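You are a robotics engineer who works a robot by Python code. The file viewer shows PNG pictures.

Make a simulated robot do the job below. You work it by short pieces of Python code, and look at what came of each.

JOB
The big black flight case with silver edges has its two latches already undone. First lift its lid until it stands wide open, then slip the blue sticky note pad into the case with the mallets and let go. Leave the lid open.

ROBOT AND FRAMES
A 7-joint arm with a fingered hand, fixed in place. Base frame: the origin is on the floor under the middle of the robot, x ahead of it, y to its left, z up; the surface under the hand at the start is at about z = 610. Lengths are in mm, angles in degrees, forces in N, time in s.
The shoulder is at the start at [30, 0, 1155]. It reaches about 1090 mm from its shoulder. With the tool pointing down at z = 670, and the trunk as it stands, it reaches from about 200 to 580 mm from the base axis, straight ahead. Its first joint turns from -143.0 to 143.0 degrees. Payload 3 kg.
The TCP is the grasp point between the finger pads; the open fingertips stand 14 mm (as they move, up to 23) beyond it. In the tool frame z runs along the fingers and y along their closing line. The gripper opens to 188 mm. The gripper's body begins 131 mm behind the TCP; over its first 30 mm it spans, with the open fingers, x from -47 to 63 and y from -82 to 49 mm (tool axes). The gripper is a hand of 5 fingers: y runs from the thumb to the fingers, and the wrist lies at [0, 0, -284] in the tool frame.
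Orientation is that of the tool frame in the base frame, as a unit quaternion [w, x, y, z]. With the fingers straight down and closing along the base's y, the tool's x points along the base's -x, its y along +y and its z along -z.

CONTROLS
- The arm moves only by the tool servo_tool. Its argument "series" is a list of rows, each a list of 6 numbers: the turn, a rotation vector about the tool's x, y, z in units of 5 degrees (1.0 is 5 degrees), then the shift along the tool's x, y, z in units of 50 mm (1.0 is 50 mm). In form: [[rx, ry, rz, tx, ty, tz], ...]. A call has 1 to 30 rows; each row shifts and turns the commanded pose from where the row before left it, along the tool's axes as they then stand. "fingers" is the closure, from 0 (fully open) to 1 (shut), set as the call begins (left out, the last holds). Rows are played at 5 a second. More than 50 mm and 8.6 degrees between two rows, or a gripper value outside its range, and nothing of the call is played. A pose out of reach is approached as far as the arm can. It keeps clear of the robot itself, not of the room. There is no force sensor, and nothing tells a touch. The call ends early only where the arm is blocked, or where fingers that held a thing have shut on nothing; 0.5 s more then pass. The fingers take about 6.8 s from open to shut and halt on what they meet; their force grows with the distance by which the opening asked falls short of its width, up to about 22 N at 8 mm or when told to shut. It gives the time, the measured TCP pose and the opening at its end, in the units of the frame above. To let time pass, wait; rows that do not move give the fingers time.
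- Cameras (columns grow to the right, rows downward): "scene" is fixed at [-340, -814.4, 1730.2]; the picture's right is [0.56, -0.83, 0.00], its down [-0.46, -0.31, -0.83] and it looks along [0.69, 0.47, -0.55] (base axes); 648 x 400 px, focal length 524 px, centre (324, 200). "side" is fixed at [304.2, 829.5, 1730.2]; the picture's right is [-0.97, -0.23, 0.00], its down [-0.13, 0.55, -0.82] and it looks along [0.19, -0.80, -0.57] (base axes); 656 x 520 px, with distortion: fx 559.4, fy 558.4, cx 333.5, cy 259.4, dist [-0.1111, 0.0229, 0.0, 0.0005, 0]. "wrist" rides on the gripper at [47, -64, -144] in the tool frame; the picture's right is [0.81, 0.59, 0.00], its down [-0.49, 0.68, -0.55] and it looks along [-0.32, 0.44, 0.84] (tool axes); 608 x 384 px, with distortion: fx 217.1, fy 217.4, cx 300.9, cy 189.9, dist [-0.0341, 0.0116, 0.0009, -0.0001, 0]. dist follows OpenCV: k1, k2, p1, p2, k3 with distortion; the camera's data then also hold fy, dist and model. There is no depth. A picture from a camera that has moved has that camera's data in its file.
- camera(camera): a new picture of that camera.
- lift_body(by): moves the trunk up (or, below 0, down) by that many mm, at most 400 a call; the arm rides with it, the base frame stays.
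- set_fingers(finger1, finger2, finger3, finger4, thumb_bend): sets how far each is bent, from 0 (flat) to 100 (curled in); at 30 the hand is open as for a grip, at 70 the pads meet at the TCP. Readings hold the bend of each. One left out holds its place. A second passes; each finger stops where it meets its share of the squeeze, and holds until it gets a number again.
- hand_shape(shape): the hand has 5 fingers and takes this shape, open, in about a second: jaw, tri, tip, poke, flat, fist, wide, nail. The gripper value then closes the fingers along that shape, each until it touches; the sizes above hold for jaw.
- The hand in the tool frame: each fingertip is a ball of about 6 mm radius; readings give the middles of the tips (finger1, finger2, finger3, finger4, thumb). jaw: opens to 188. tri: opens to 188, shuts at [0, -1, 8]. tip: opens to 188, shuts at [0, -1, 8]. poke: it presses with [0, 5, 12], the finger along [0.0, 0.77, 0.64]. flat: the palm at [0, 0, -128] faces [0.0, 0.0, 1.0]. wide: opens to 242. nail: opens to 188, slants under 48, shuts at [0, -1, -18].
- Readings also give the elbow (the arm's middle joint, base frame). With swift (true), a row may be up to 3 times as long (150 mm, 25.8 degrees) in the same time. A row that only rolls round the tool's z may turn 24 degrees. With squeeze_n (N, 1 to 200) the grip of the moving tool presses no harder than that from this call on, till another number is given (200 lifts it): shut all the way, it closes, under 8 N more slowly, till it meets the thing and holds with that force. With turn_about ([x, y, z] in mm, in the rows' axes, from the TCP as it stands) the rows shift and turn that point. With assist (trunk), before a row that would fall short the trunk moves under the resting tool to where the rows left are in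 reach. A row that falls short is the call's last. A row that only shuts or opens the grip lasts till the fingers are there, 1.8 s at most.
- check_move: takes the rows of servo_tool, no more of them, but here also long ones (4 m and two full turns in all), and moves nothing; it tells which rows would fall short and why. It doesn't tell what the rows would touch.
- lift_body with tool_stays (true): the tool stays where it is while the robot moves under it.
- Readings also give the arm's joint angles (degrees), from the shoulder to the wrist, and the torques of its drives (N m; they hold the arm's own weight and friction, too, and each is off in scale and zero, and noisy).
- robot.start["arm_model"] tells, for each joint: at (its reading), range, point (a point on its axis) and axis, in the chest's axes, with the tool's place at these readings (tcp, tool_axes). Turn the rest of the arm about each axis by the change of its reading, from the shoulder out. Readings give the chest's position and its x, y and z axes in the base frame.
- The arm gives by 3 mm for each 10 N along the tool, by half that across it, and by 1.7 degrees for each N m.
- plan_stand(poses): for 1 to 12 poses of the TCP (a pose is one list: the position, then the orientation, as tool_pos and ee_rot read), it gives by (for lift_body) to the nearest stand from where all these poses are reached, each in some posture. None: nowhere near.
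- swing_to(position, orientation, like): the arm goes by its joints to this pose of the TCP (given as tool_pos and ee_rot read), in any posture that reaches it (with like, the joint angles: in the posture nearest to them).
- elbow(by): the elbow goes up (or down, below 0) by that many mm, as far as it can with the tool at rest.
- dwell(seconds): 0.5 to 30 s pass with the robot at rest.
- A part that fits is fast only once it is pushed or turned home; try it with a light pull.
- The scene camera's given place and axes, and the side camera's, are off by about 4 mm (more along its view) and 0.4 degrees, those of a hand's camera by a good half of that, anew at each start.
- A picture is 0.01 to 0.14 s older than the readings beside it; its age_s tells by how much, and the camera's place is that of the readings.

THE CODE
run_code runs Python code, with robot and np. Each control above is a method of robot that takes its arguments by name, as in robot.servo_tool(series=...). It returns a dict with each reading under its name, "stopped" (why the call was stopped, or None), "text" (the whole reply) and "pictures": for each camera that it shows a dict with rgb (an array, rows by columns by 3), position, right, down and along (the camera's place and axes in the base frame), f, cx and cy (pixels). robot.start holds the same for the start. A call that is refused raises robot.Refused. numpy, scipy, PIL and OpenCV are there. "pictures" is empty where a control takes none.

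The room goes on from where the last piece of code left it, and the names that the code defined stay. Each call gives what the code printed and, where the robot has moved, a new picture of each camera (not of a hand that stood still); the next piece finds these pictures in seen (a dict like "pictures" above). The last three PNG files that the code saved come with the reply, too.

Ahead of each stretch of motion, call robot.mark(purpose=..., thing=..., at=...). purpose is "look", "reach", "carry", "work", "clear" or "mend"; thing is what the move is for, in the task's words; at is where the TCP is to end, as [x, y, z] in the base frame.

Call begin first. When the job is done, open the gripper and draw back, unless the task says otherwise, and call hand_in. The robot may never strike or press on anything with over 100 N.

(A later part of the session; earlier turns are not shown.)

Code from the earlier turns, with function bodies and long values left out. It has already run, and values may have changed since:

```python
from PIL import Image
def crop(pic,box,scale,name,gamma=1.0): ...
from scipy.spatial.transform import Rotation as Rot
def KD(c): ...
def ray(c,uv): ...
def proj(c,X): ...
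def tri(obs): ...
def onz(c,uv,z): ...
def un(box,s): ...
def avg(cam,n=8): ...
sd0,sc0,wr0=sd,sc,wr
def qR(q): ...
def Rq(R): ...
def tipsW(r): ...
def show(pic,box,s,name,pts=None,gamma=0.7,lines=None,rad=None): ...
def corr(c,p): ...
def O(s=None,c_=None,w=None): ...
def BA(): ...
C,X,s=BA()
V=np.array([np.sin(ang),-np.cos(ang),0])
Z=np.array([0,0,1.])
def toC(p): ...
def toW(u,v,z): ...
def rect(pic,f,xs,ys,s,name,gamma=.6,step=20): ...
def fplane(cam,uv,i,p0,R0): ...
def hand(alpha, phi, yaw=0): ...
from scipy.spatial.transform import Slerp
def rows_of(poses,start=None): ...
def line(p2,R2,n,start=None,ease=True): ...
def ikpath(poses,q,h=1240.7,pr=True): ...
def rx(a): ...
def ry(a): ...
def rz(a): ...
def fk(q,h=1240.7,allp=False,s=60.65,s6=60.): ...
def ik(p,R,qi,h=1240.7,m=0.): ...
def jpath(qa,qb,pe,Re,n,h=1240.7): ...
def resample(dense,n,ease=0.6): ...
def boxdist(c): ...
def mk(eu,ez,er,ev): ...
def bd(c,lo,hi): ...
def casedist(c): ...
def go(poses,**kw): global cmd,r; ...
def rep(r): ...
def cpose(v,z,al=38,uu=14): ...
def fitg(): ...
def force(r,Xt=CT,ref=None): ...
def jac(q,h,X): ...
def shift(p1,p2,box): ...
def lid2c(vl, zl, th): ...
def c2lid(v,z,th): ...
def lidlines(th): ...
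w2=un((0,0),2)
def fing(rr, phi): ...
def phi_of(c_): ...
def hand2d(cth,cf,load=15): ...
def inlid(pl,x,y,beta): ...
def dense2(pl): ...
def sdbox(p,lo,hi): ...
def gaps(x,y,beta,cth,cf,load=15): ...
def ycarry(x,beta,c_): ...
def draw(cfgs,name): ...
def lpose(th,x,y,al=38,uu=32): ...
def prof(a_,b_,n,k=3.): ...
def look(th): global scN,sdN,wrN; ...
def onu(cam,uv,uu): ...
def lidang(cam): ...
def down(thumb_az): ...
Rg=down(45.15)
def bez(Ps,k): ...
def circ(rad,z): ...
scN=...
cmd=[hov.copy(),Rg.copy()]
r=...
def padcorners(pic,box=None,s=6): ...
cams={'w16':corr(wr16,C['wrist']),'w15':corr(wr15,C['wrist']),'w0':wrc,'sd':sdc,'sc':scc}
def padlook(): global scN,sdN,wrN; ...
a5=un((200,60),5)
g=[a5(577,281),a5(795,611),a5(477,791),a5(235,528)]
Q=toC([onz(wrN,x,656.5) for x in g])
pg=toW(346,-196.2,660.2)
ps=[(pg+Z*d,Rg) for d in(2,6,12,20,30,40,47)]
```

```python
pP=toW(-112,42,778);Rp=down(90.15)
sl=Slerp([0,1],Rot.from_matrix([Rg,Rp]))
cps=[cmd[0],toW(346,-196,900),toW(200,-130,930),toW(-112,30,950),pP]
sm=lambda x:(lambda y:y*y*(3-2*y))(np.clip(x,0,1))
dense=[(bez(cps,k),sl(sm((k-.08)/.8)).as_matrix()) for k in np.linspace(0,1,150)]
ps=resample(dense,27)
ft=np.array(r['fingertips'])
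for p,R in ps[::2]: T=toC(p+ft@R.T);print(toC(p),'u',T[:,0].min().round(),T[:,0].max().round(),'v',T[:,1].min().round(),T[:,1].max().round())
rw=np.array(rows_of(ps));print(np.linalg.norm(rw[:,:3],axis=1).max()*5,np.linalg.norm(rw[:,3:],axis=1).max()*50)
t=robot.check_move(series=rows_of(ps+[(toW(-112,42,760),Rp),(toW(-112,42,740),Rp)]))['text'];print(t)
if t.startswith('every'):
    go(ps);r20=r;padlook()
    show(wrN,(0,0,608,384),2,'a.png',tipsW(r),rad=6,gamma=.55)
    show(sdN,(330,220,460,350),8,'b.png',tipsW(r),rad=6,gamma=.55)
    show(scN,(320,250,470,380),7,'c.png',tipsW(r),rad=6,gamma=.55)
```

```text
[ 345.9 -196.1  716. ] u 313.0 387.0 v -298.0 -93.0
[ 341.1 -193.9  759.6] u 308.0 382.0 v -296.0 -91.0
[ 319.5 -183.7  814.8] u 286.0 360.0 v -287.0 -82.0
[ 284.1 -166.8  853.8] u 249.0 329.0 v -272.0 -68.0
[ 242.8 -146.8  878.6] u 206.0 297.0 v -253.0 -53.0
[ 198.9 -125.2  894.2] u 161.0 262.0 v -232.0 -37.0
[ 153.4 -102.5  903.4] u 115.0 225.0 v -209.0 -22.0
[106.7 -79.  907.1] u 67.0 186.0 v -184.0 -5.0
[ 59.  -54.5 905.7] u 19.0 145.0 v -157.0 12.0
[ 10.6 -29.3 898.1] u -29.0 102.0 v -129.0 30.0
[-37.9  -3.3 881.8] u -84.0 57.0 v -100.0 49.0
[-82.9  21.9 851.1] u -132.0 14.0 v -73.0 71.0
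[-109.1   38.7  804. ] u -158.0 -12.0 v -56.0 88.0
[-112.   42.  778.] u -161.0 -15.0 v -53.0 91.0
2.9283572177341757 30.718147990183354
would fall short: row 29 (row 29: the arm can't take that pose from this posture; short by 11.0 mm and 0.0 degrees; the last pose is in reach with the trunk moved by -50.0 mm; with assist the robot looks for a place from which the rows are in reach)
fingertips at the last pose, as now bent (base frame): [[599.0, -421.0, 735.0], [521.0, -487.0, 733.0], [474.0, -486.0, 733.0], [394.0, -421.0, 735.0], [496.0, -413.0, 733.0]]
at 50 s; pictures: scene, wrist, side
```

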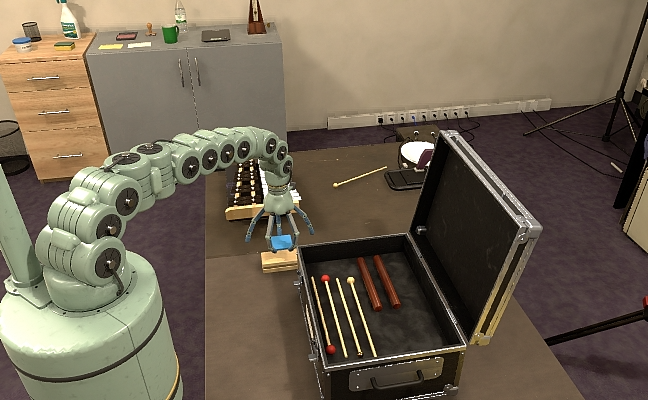

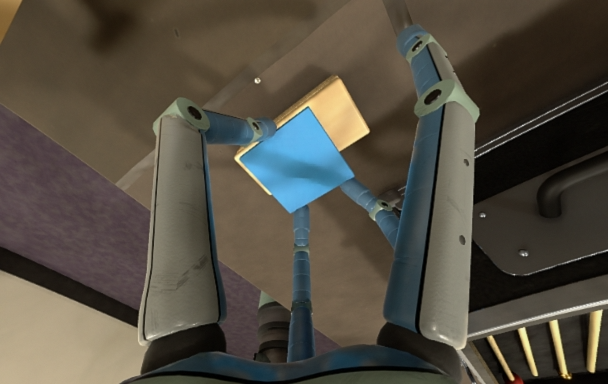

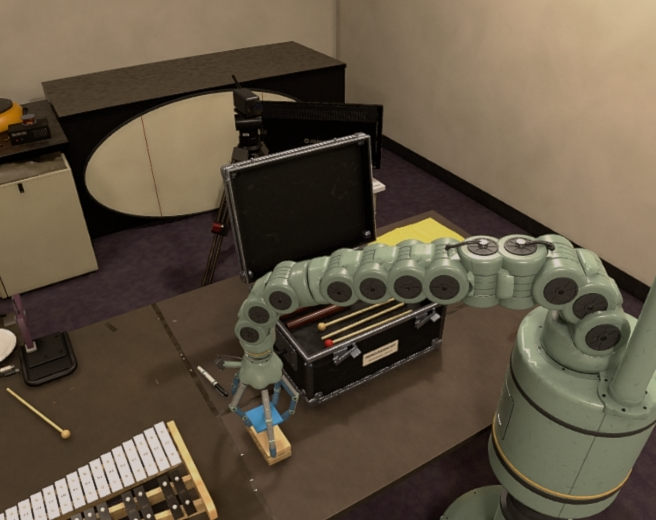

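```python
Rp=Rot.from_rotvec(np.radians(2.5)*np.cross(-Z,V)).as_matrix()@down(90.15);print(Rp[:,2]@V)
pP=toW(-112,37,780)
sl=Slerp([0,1],Rot.from_matrix([Rg,Rp]))
cps=[cmd[0],toW(346,-196,890),toW(200,-130,880),toW(-112,30,890),pP]
dense=[(bez(cps,k),sl(sm((k-.08)/.8)).as_matrix()) for k in np.linspace(0,1,150)]
ps=resample(dense,26)
print('tip clearance over left wall/front rim',min(bd(toC(p+ft@R.T),[195,-190,600],[260,163,791]).min() for p,R in dense),min(bd(toC(p+ft@R.T),[-214,-190,600],[214,-150,795]).min() for p,R in dense))
t=robot.check_move(series=rows_of(ps+[(toW(-112,37,z),Rp) for z in(765,750,740)]))['text'];print(t)
def caselook():
    padlook()
    show(wrN,(0,0,608,384),2,'a.png',tipsW(r),rad=6,gamma=.55)
    show(sdN,(330,220,460,350),8,'b.png',tipsW(r),rad=6,gamma=.55)
    show(scN,(320,250,470,380),7,'c.png',tipsW(r),rad=6,gamma=.55)
if t.startswith('every'):
    go(ps);r20=r;caselook()
```

```text
0.043619387365336
tip clearance over left wall/front rim 25.116061263780654 45.474341341787245
every row is in reach
fingertips at the last pose, as now bent (base frame): [[596.0, -417.0, 737.0], [517.0, -483.0, 734.0], [470.0, -482.0, 733.0], [391.0, -418.0, 730.0], [493.0, -409.0, 731.0]]
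stopped None t 55.4 tcp(case) [-111.9   37.8  779.1] err [ 0.1  0.8 -0.9] rot err [-0.07, 0.18, 0.15]
q [25.7, 31.0, 12.7, 1.0, 1.7, 26.9, 38.8] tau [-0.3, -16.94, -1.15, -5.5, 0.12, 0.27, -0.07] chest [-0.7, 0.0, 1106.4]
bend [25.0, 55.0, 55.0, 25.0, 55.0] open 68.9 tips [[103.0, -33.7, 5.6], [24.7, 33.1, 8.3], [-24.1, 33.7, 8.5], [-102.0, -32.5, 5.1], [-0.2, -40.9, 6.9]]
[[-15.3, 87.2, 775.9], [-117.9, 79.0, 772.7], [-152.8, 44.8, 770.9], [-160.8, -57.1, 769.5], [-83.0, 9.1, 770.9]]
at 55 s; pictures: scene, wrist, side, a.png, b.png, c.png
```

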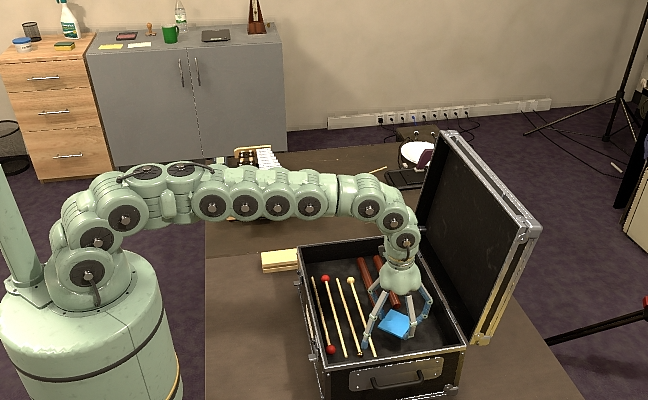

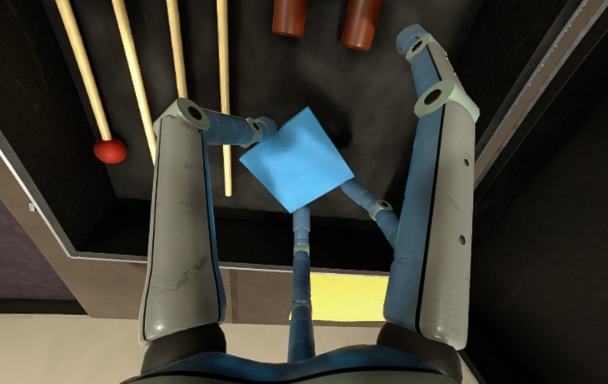

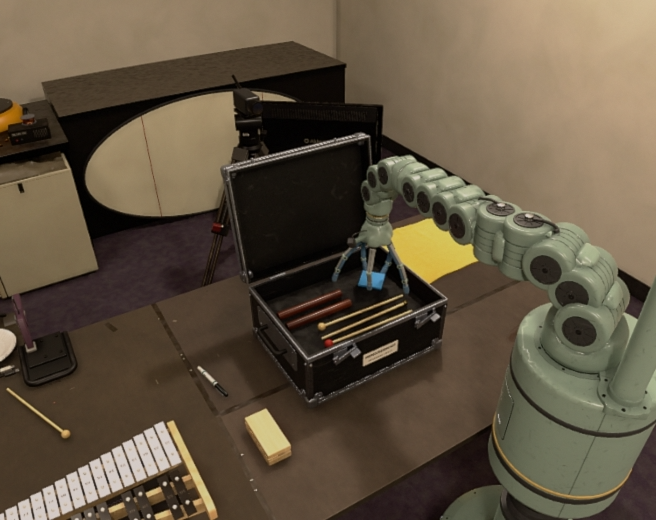

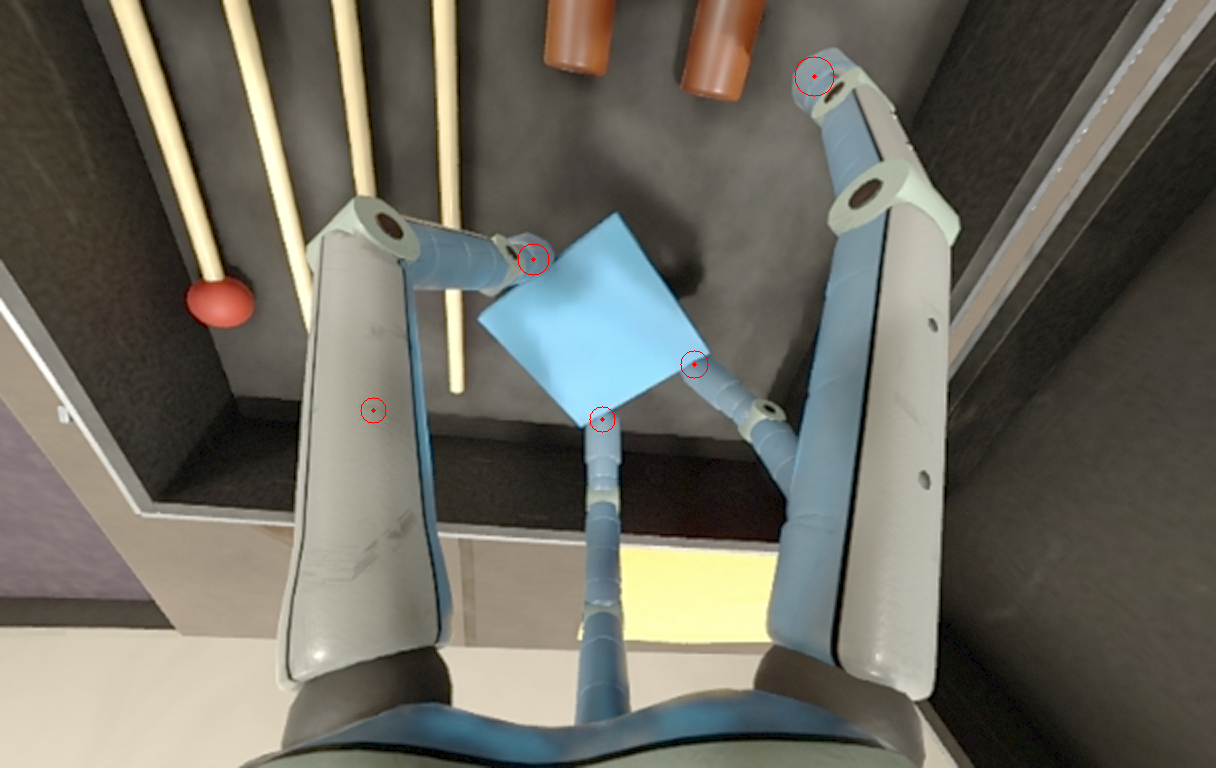

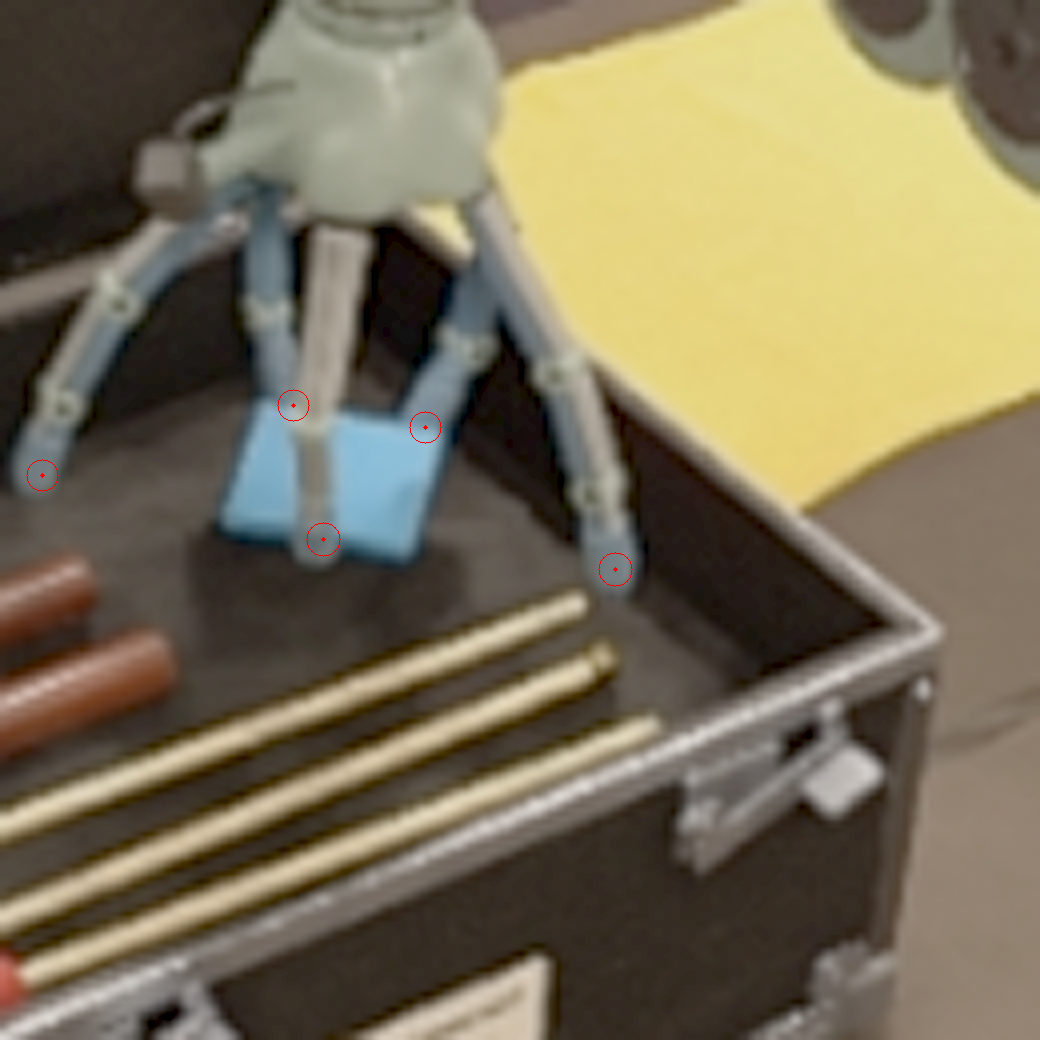

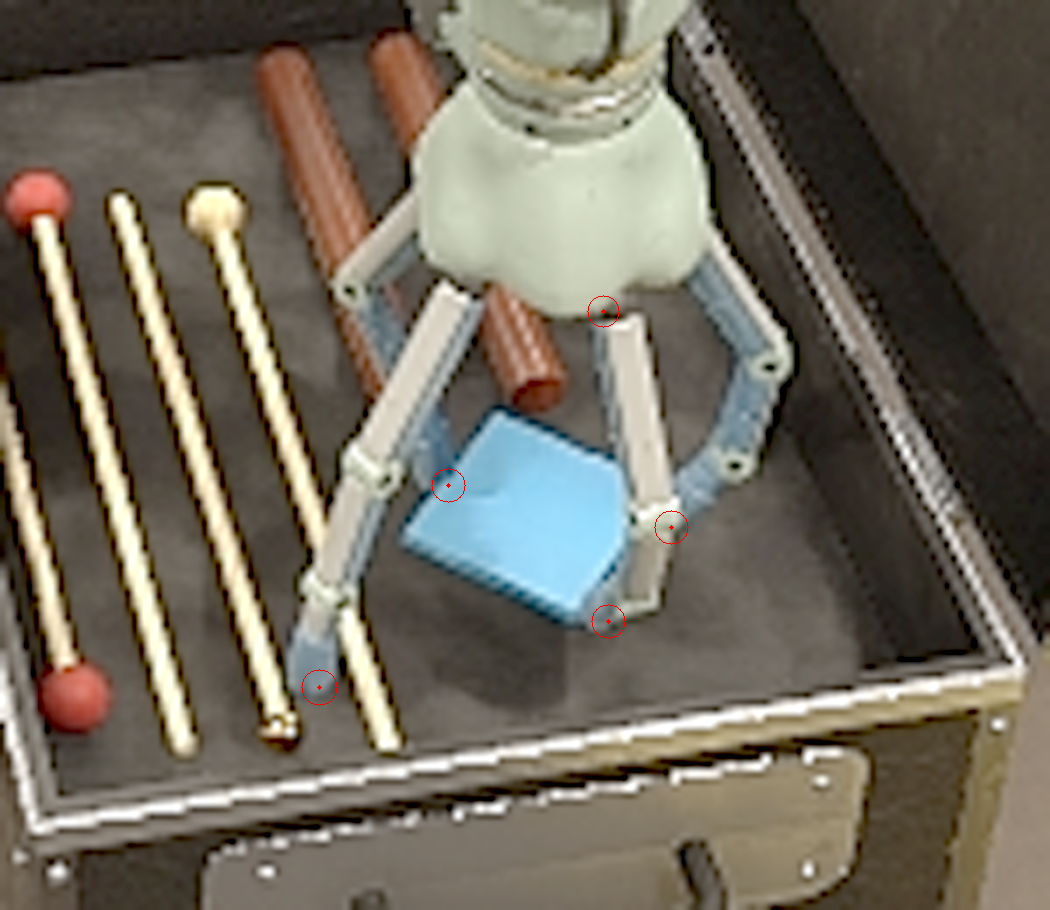

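```python
s8=un((330,220),8);c7=un((320,250),7)
for nm,o in {'red head':[(wrN,w2(220,302)),(scN,c7(75,696))],'mallet end':[(wrN,w2(457,388)),(scN,c7(388,745)),(sdN,s8(582,602))],'clave2':[(wrN,w2(712,86)),(scN,c7(538,392)),(sdN,s8(86,578))],'corner':[(wrN,w2(234,397))]}.items():
    if len(o)>1: Xc,e=tri(o);print(nm,toC(Xc),e)
    else: print(nm,onu(*o[0],-205))
Xh=tri([(wrN,w2(220,302)),(scN,c7(75,696))])[0]
d1=ray(wrN,w2(220,277))[1];d2=ray(wrN,w2(220,327))[1];print('head dia',np.linalg.norm(d1-d2)*np.linalg.norm(Xh-wrN['position']))
r=robot.set_fingers(finger1=0,finger4=0);rep(r)
```

```text
red head [-128.5 -131.   742.5] [array([-2.9, -1.1]), array([0.8, 0.5])]
mallet end [-166.1  -31.4  737.8] [array([-3.6, -1.2]), array([0.8, 1. ]), array([-0.7, -0.6])]
clave2 [-20.   64.7 743.2] [array([-1.7, -1.4]), array([0.5, 0.1]), array([ 0. , -0.2])]
corner [-205.  -161.9  715.2]
head dia 22.037559677432103
stopped None t 56.3 tcp(case) [-111.6   37.6  779.2] err [ 0.4  0.6 -0.8] rot err [-0.07, 0.18, 0.15]
q [25.6, 31.0, 12.7, 1.1, 1.6, 26.8, 38.8] tau [0.11, -17.7, -1.3, -3.89, 0.2, -0.03, -0.07] chest [-0.7, 0.0, 1106.4]
bend [12.0, 55.0, 56.0, 13.0, 55.0] open 105.9 tips [[120.7, -39.3, -6.3], [24.7, 33.1, 8.3], [-24.0, 32.5, 8.2], [-119.7, -38.8, -4.0], [-0.2, -40.9, 6.9]]
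[[1.4, 95.1, 788.3], [-117.6, 78.8, 772.8], [-151.6, 43.9, 771.2], [-168.5, -74.7, 777.9], [-82.7, 9.0, 771.0]]
at 56 s; pictures: scene, wrist, side
```

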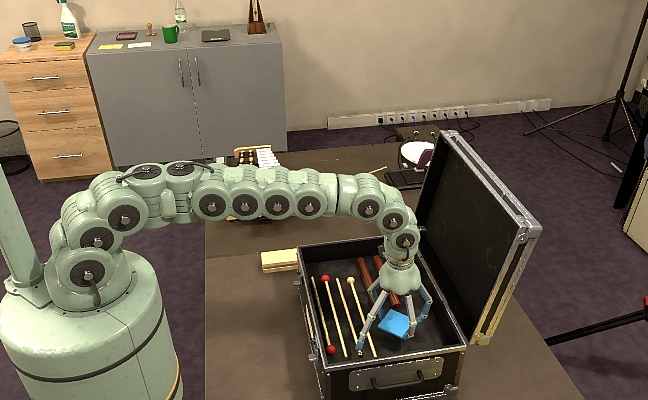

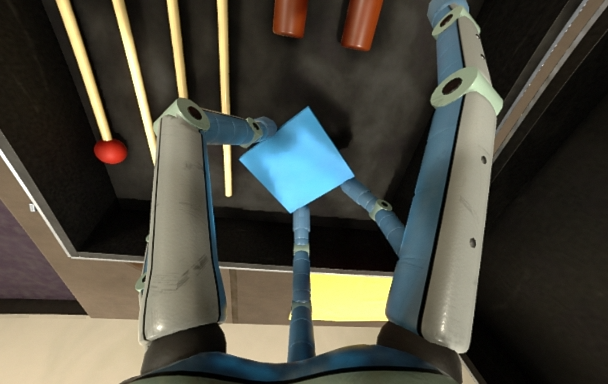

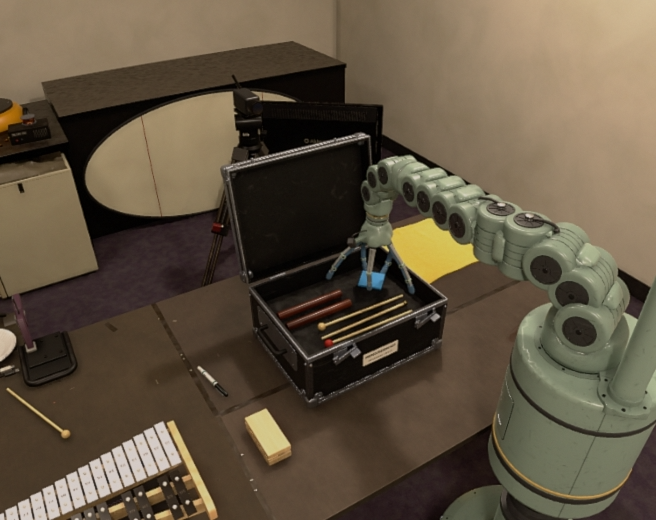

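```python
r21=r
ps=[(toW(-112,37,z),Rp) for z in(778,773,766,759,753,749,747,746)]
go(ps);force(r,Xt=np.zeros(3),ref=r21);r22=r;caselook()
```

```text
stopped None t 58.1 tcp(case) [-112.2   36.1  745.9] err [-0.2 -0.9 -0.1] rot err [0.04, 0.17, 0.27]
q [26.3, 32.5, 12.2, 0.5, 3.5, 26.2, 38.9] tau [-0.25, -18.17, -0.51, -4.24, 0.12, -0.06, -0.07] chest [-0.7, 0.0, 1106.4]
bend [11.0, 55.0, 56.0, 11.0, 55.0] open 107.9 tips [[121.9, -40.2, -7.0], [24.7, 33.1, 8.3], [-24.0, 32.5, 8.2], [-121.3, -38.1, -5.0], [-0.2, -40.9, 6.9]]
[[2.1, 94.0, 755.8], [-118.3, 77.3, 739.4], [-152.2, 42.3, 737.9], [-170.5, -77.0, 745.6], [-83.3, 7.5, 737.8]]
force by hand (u,v,z) [-0.3 -0.   0.3] res [0.52, -0.03, -0.31, 0.04, -0.01, 0.0, -0.0]
at 58 s; pictures: scene, wrist, side, a.png, b.png, c.png
```

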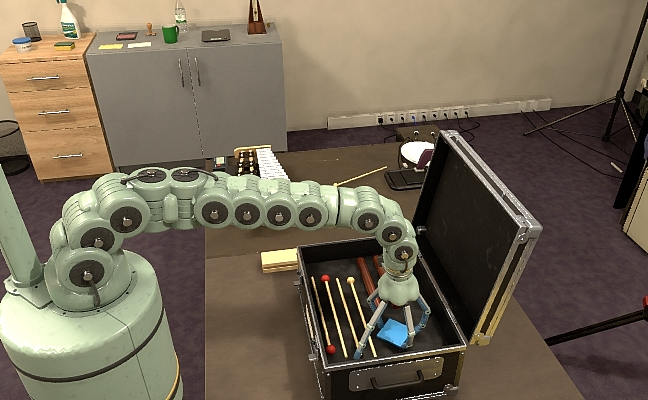

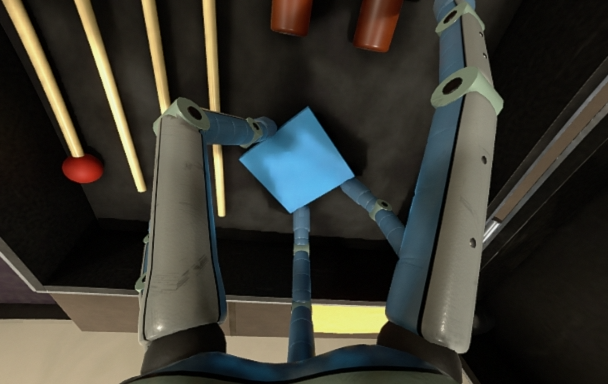

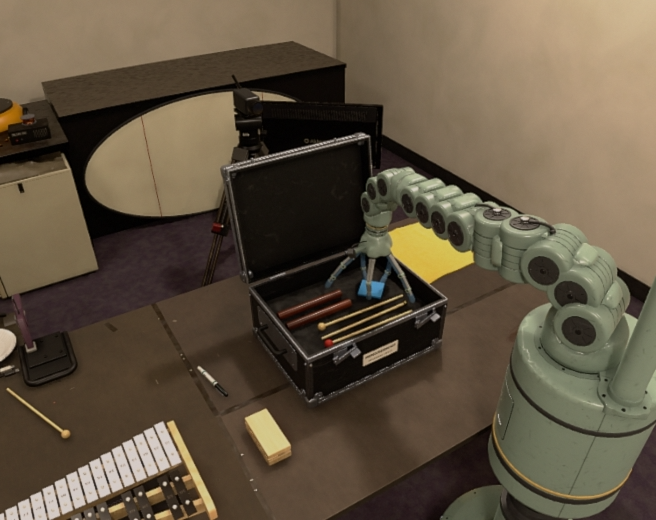

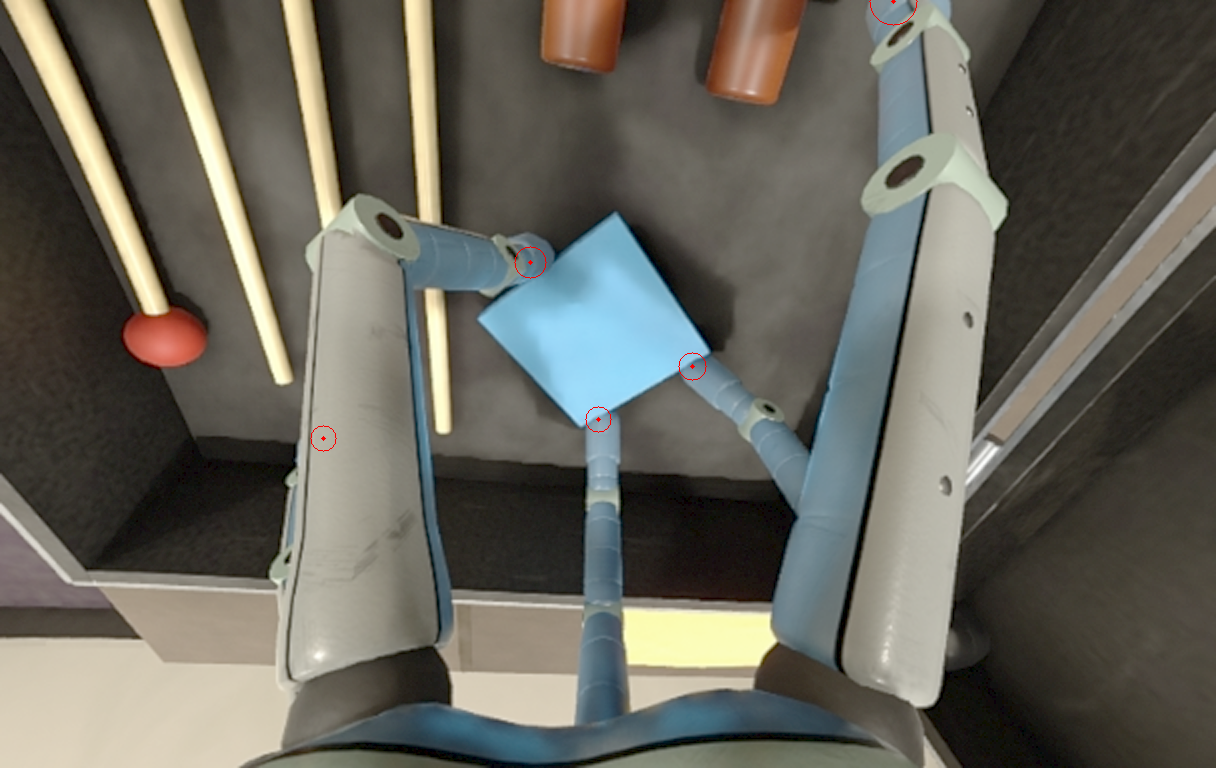

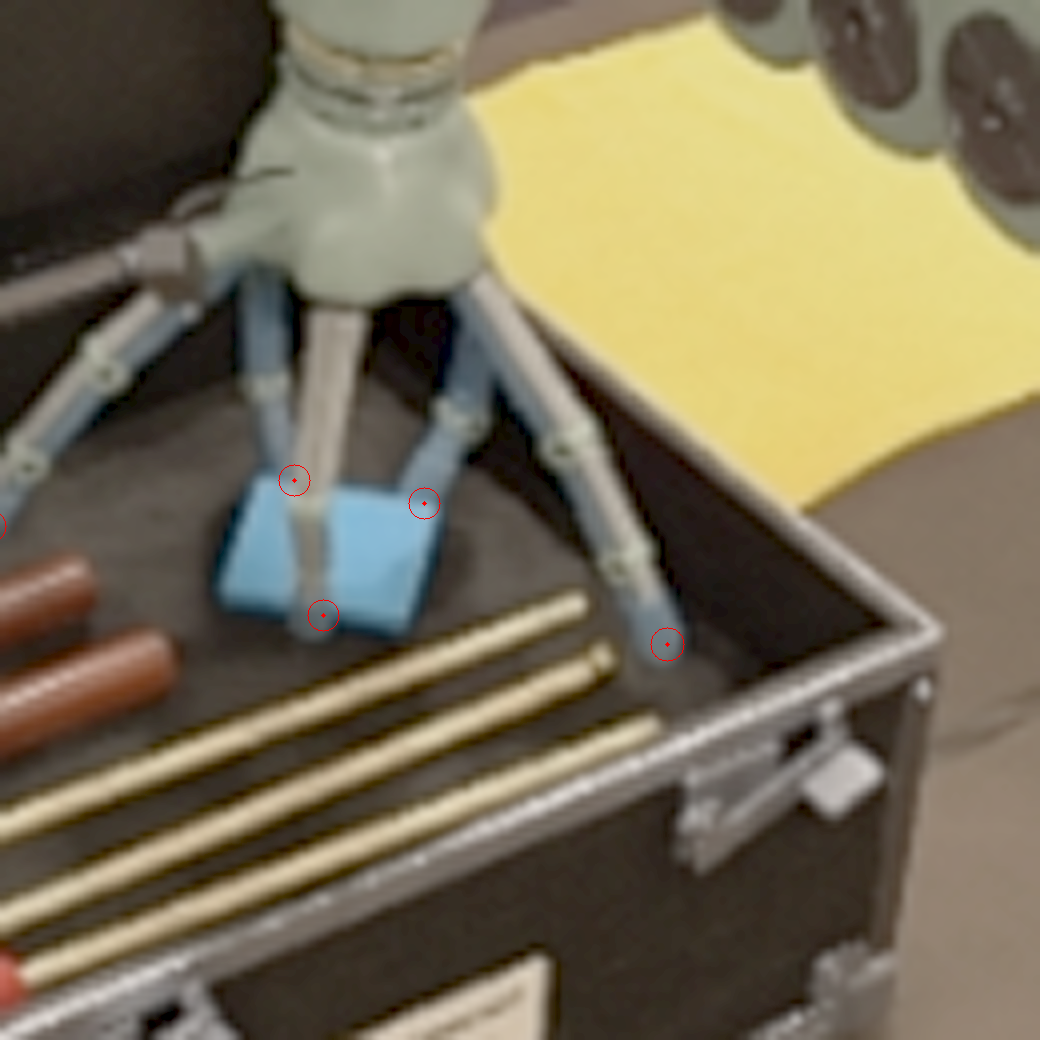

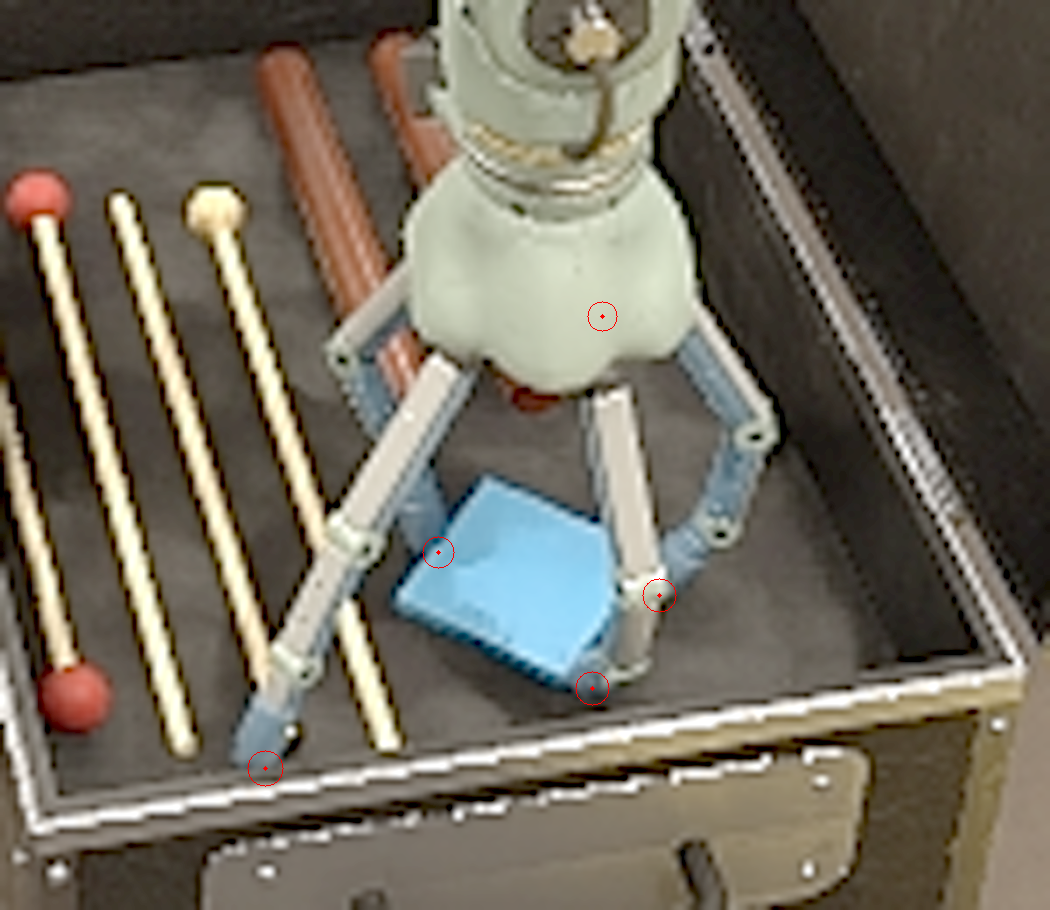

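```python
go([(toW(-112,37,z),Rp) for z in(744.2,742.8)]);force(r,Xt=np.zeros(3),ref=r22)
robot.mark(purpose='clear',thing='blue sticky note pad',at=[float(x) for x in toW(-40,-110,990)])
r=robot.set_fingers(finger1=0,finger2=50,finger3=50,finger4=0,thumb_bend=50);rep(r);r23=r;caselook()
```

```text
stopped None t 58.7 tcp(case) [-111.9   36.3  744.3] err [ 0.1 -0.7  1.5] rot err [-0.07, 0.18, 0.15]
q [26.4, 32.7, 12.1, 0.4, 3.7, 26.2, 39.0] tau [0.37, -14.42, -1.02, -0.93, 0.3, -0.28, -0.07] chest [-0.8, 0.1, 1106.4]
bend [11.0, 55.0, 56.0, 11.0, 55.0] open 107.9 tips [[121.9, -40.2, -7.0], [24.7, 33.1, 8.3], [-24.0, 32.5, 8.2], [-121.3, -38.1, -5.0], [-0.2, -40.9, 6.9]]
[[2.6, 94.0, 754.1], [-117.9, 77.5, 737.9], [-151.8, 42.6, 736.3], [-170.4, -76.6, 744.0], [-83.0, 7.7, 736.1]]
force by hand (u,v,z) [ 0.1  0.1 -2.5] res [-0.7, 0.34, 0.26, -0.54, -0.14, 0.45, 0.0]
stopped None t 60.0 tcp(case) [-111.9   36.3  743.8] err [ 0.1 -0.7  1. ] rot err [0.04, 0.18, 0.15]
q [26.6, 32.8, 12.1, 0.3, 3.8, 26.3, 38.9] tau [-0.13, -14.87, -0.16, -2.22, 0.0, -0.23, -0.03] chest [-0.8, 0.1, 1106.4]
bend [1.0, 50.0, 51.0, 2.0, 49.0] open 122.9 tips [[134.3, -44.3, -16.7], [30.9, 42.9, 7.5], [-29.5, 41.9, 8.0], [-133.4, -42.7, -15.2], [0.3, -54.7, 6.9]]
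[[14.2, 99.5, 763.7], [-120.5, 88.8, 738.6], [-162.4, 45.3, 736.1], [-175.7, -88.9, 753.2], [-72.9, -1.7, 735.3]]
at 60 s; pictures: scene, wrist, side, a.png, b.png, c.png
```

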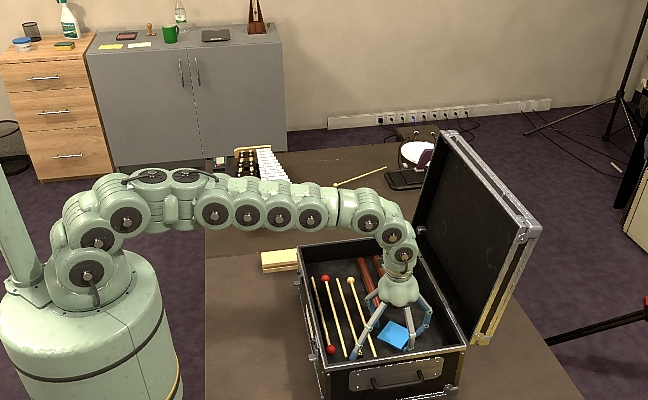

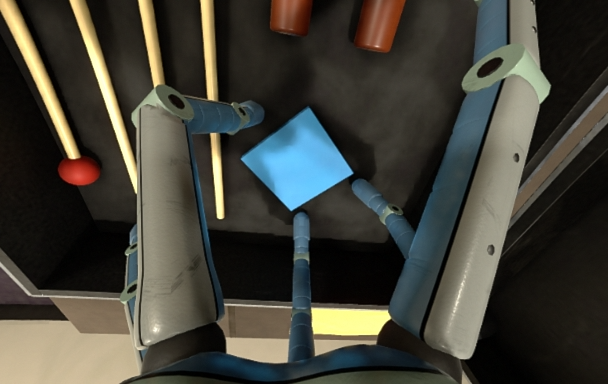

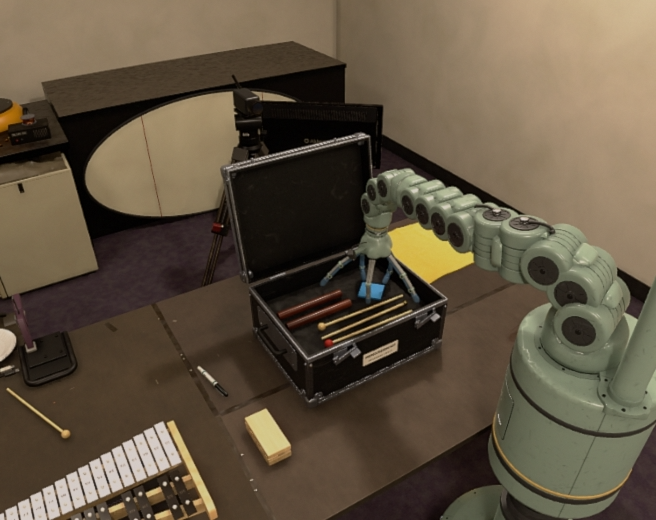

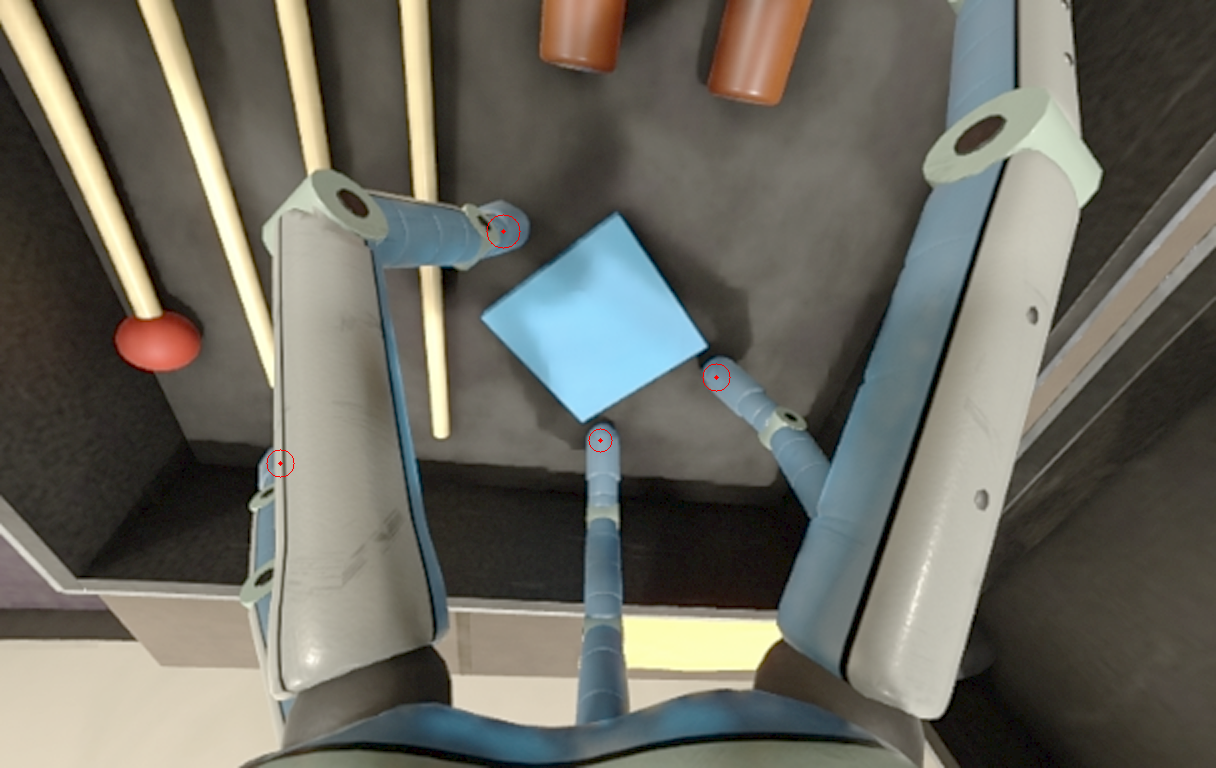

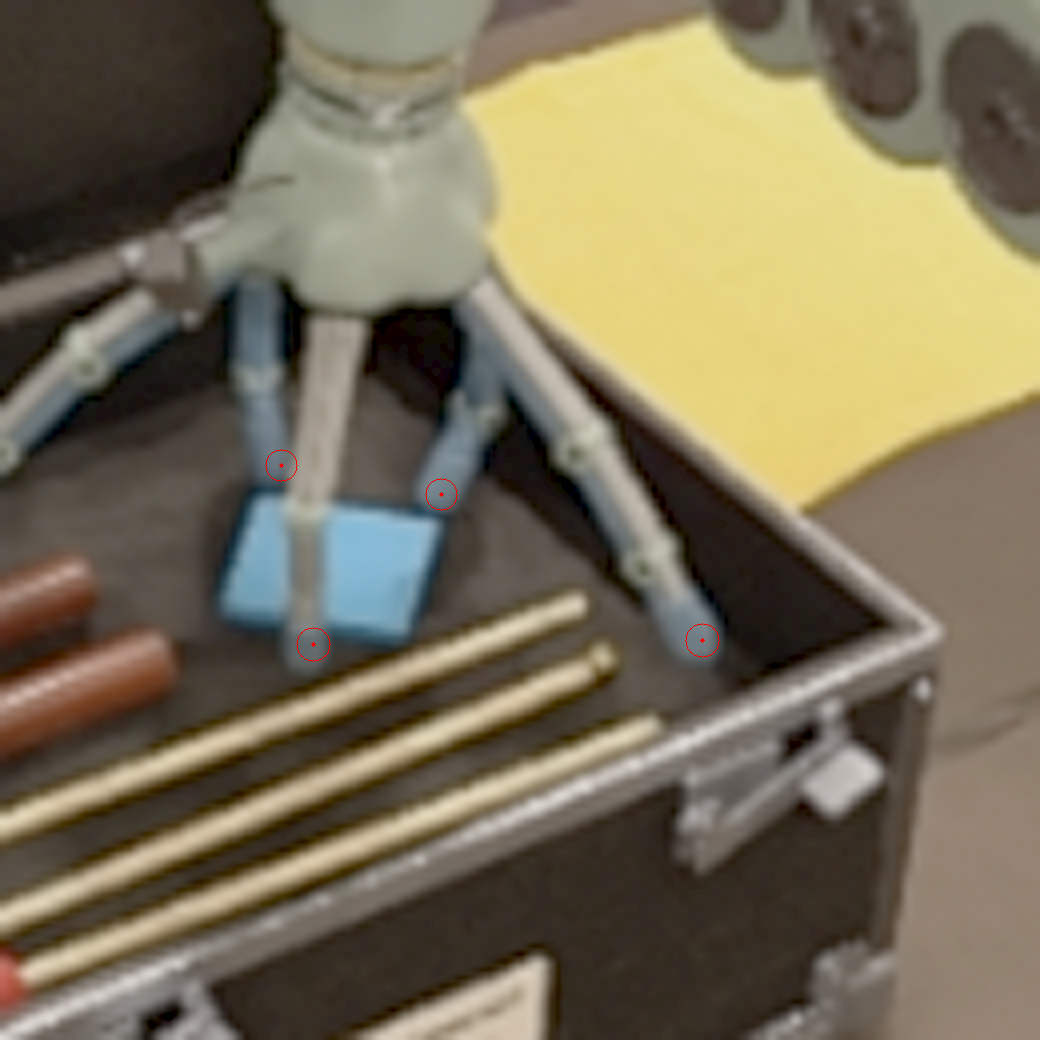

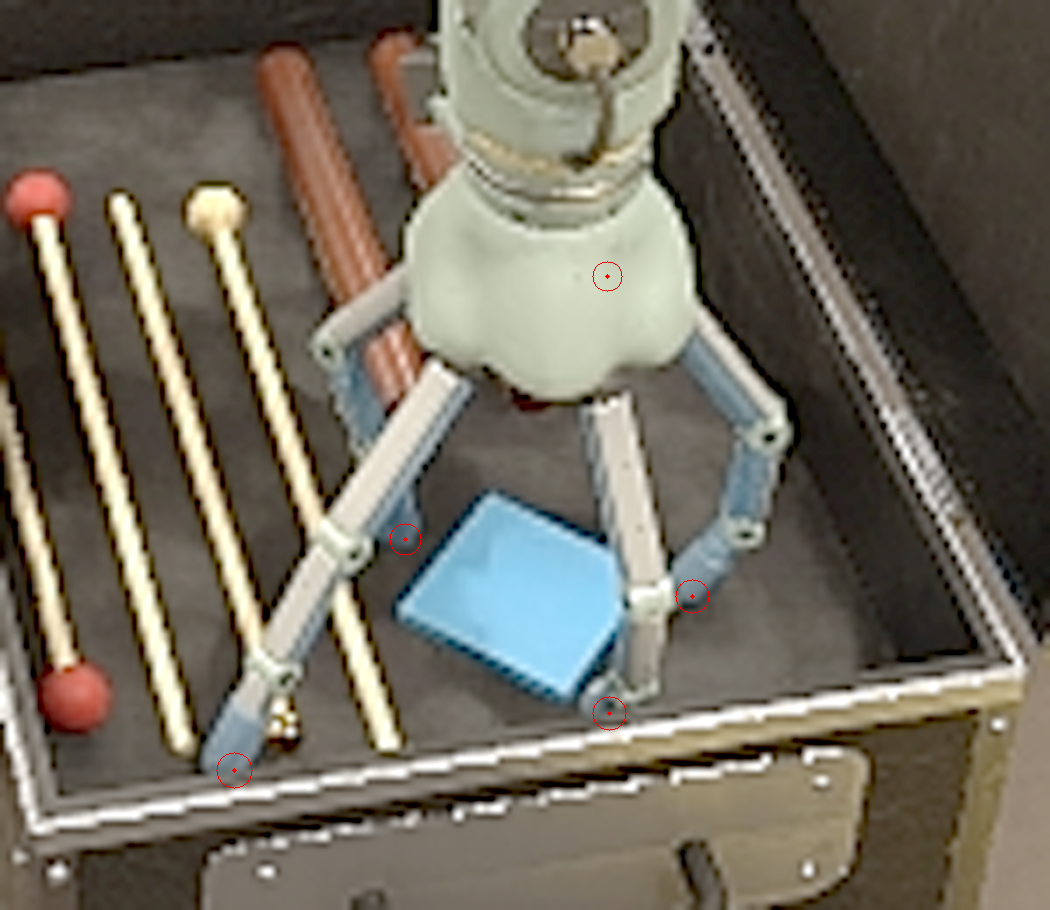

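```python
up1=[(toW(-112+k*0.04,37-k*0.04,742.8+k),Rp) for k in(4,14,32,56,82)]
pE=toW(-20,-150,1000)
dense=[(bez([up1[-1][0],toW(-105,28,920),pE],k),Rp) for k in np.linspace(0,1,60)]
up2=resample(dense,12)[1:]
t=robot.check_move(series=rows_of(up1+up2))['text'];print(t)
if t.startswith('every'):
    go(up1);go(up2,fingers=0.0)
    sdF=avg('side',4);scF=avg('scene',4)
    print('lid',lidang(corr(scF,C['scene'])),'case',shift(sc0,scF,(340,378,455,400)))
    Image.fromarray(np.hstack([sd0['rgb'],sdF['rgb']])).save('a.png')
    show(corr(scF,C['scene']),(250,110,560,400),4,'b.png',gamma=.65)
```

```text
every row is in reach
fingertips at the last pose, as now bent (base frame): [[560.0, -208.0, 1019.0], [457.0, -295.0, 994.0], [396.0, -295.0, 992.0], [291.0, -209.0, 1010.0], [425.0, -198.0, 991.0]]
stopped None t 61.5 tcp(case) [-109.3   34.2  824.1] err [-0.6  0.5 -0.7] rot err [-0.07, 0.17, 0.27]
q [24.9, 28.5, 13.0, 2.4, -1.6, 27.3, 39.3] tau [-0.05, -19.46, -1.89, -3.04, 0.31, -0.13, -0.03] chest [-0.1, -0.6, 1107.2]
bend [1.0, 50.0, 50.0, 0.0, 50.0] open 123.0 tips [[134.3, -44.3, -16.7], [30.6, 43.0, 8.1], [-29.8, 43.3, 7.8], [-135.3, -43.6, -17.0], [-0.3, -52.7, 7.9]]
[[16.6, 97.6, 843.9], [-118.3, 86.6, 818.4], [-161.0, 43.9, 816.7], [-173.6, -93.2, 835.1], [-72.1, -2.7, 814.5]]
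stopped None t 64.2 tcp(case) [ -19.6 -150.7 1000.6] err [ 0.4 -0.7  0.6] rot err [-0.07, 0.18, 0.15]
q [22.4, 9.6, 9.4, 21.3, -19.1, 21.1, 66.2] tau [-0.55, -13.46, -3.24, -2.21, 0.26, -0.28, -0.07] chest [-0.3, -0.4, 1107.3]
bend [0.0, 30.0, 30.0, 0.0, 30.0] open 187.5 tips [[138.5, -45.7, -18.2], [59.6, 81.6, 7.7], [-59.2, 81.1, 8.7], [-138.2, -44.6, -17.8], [0.4, -100.2, 7.1]]
[[110.4, -85.6, 1022.0], [-35.4, -50.6, 997.5], [-118.8, -135.0, 992.5], [-85.5, -280.8, 1012.3], [51.7, -220.6, 990.3]]
lid (np.float64(101.1), np.float64(0.94)) case (0.998, [-0.05999999865889549, 0.009999999776482582])
at 64 s; pictures: scene, wrist, side, a.png, b.png
```

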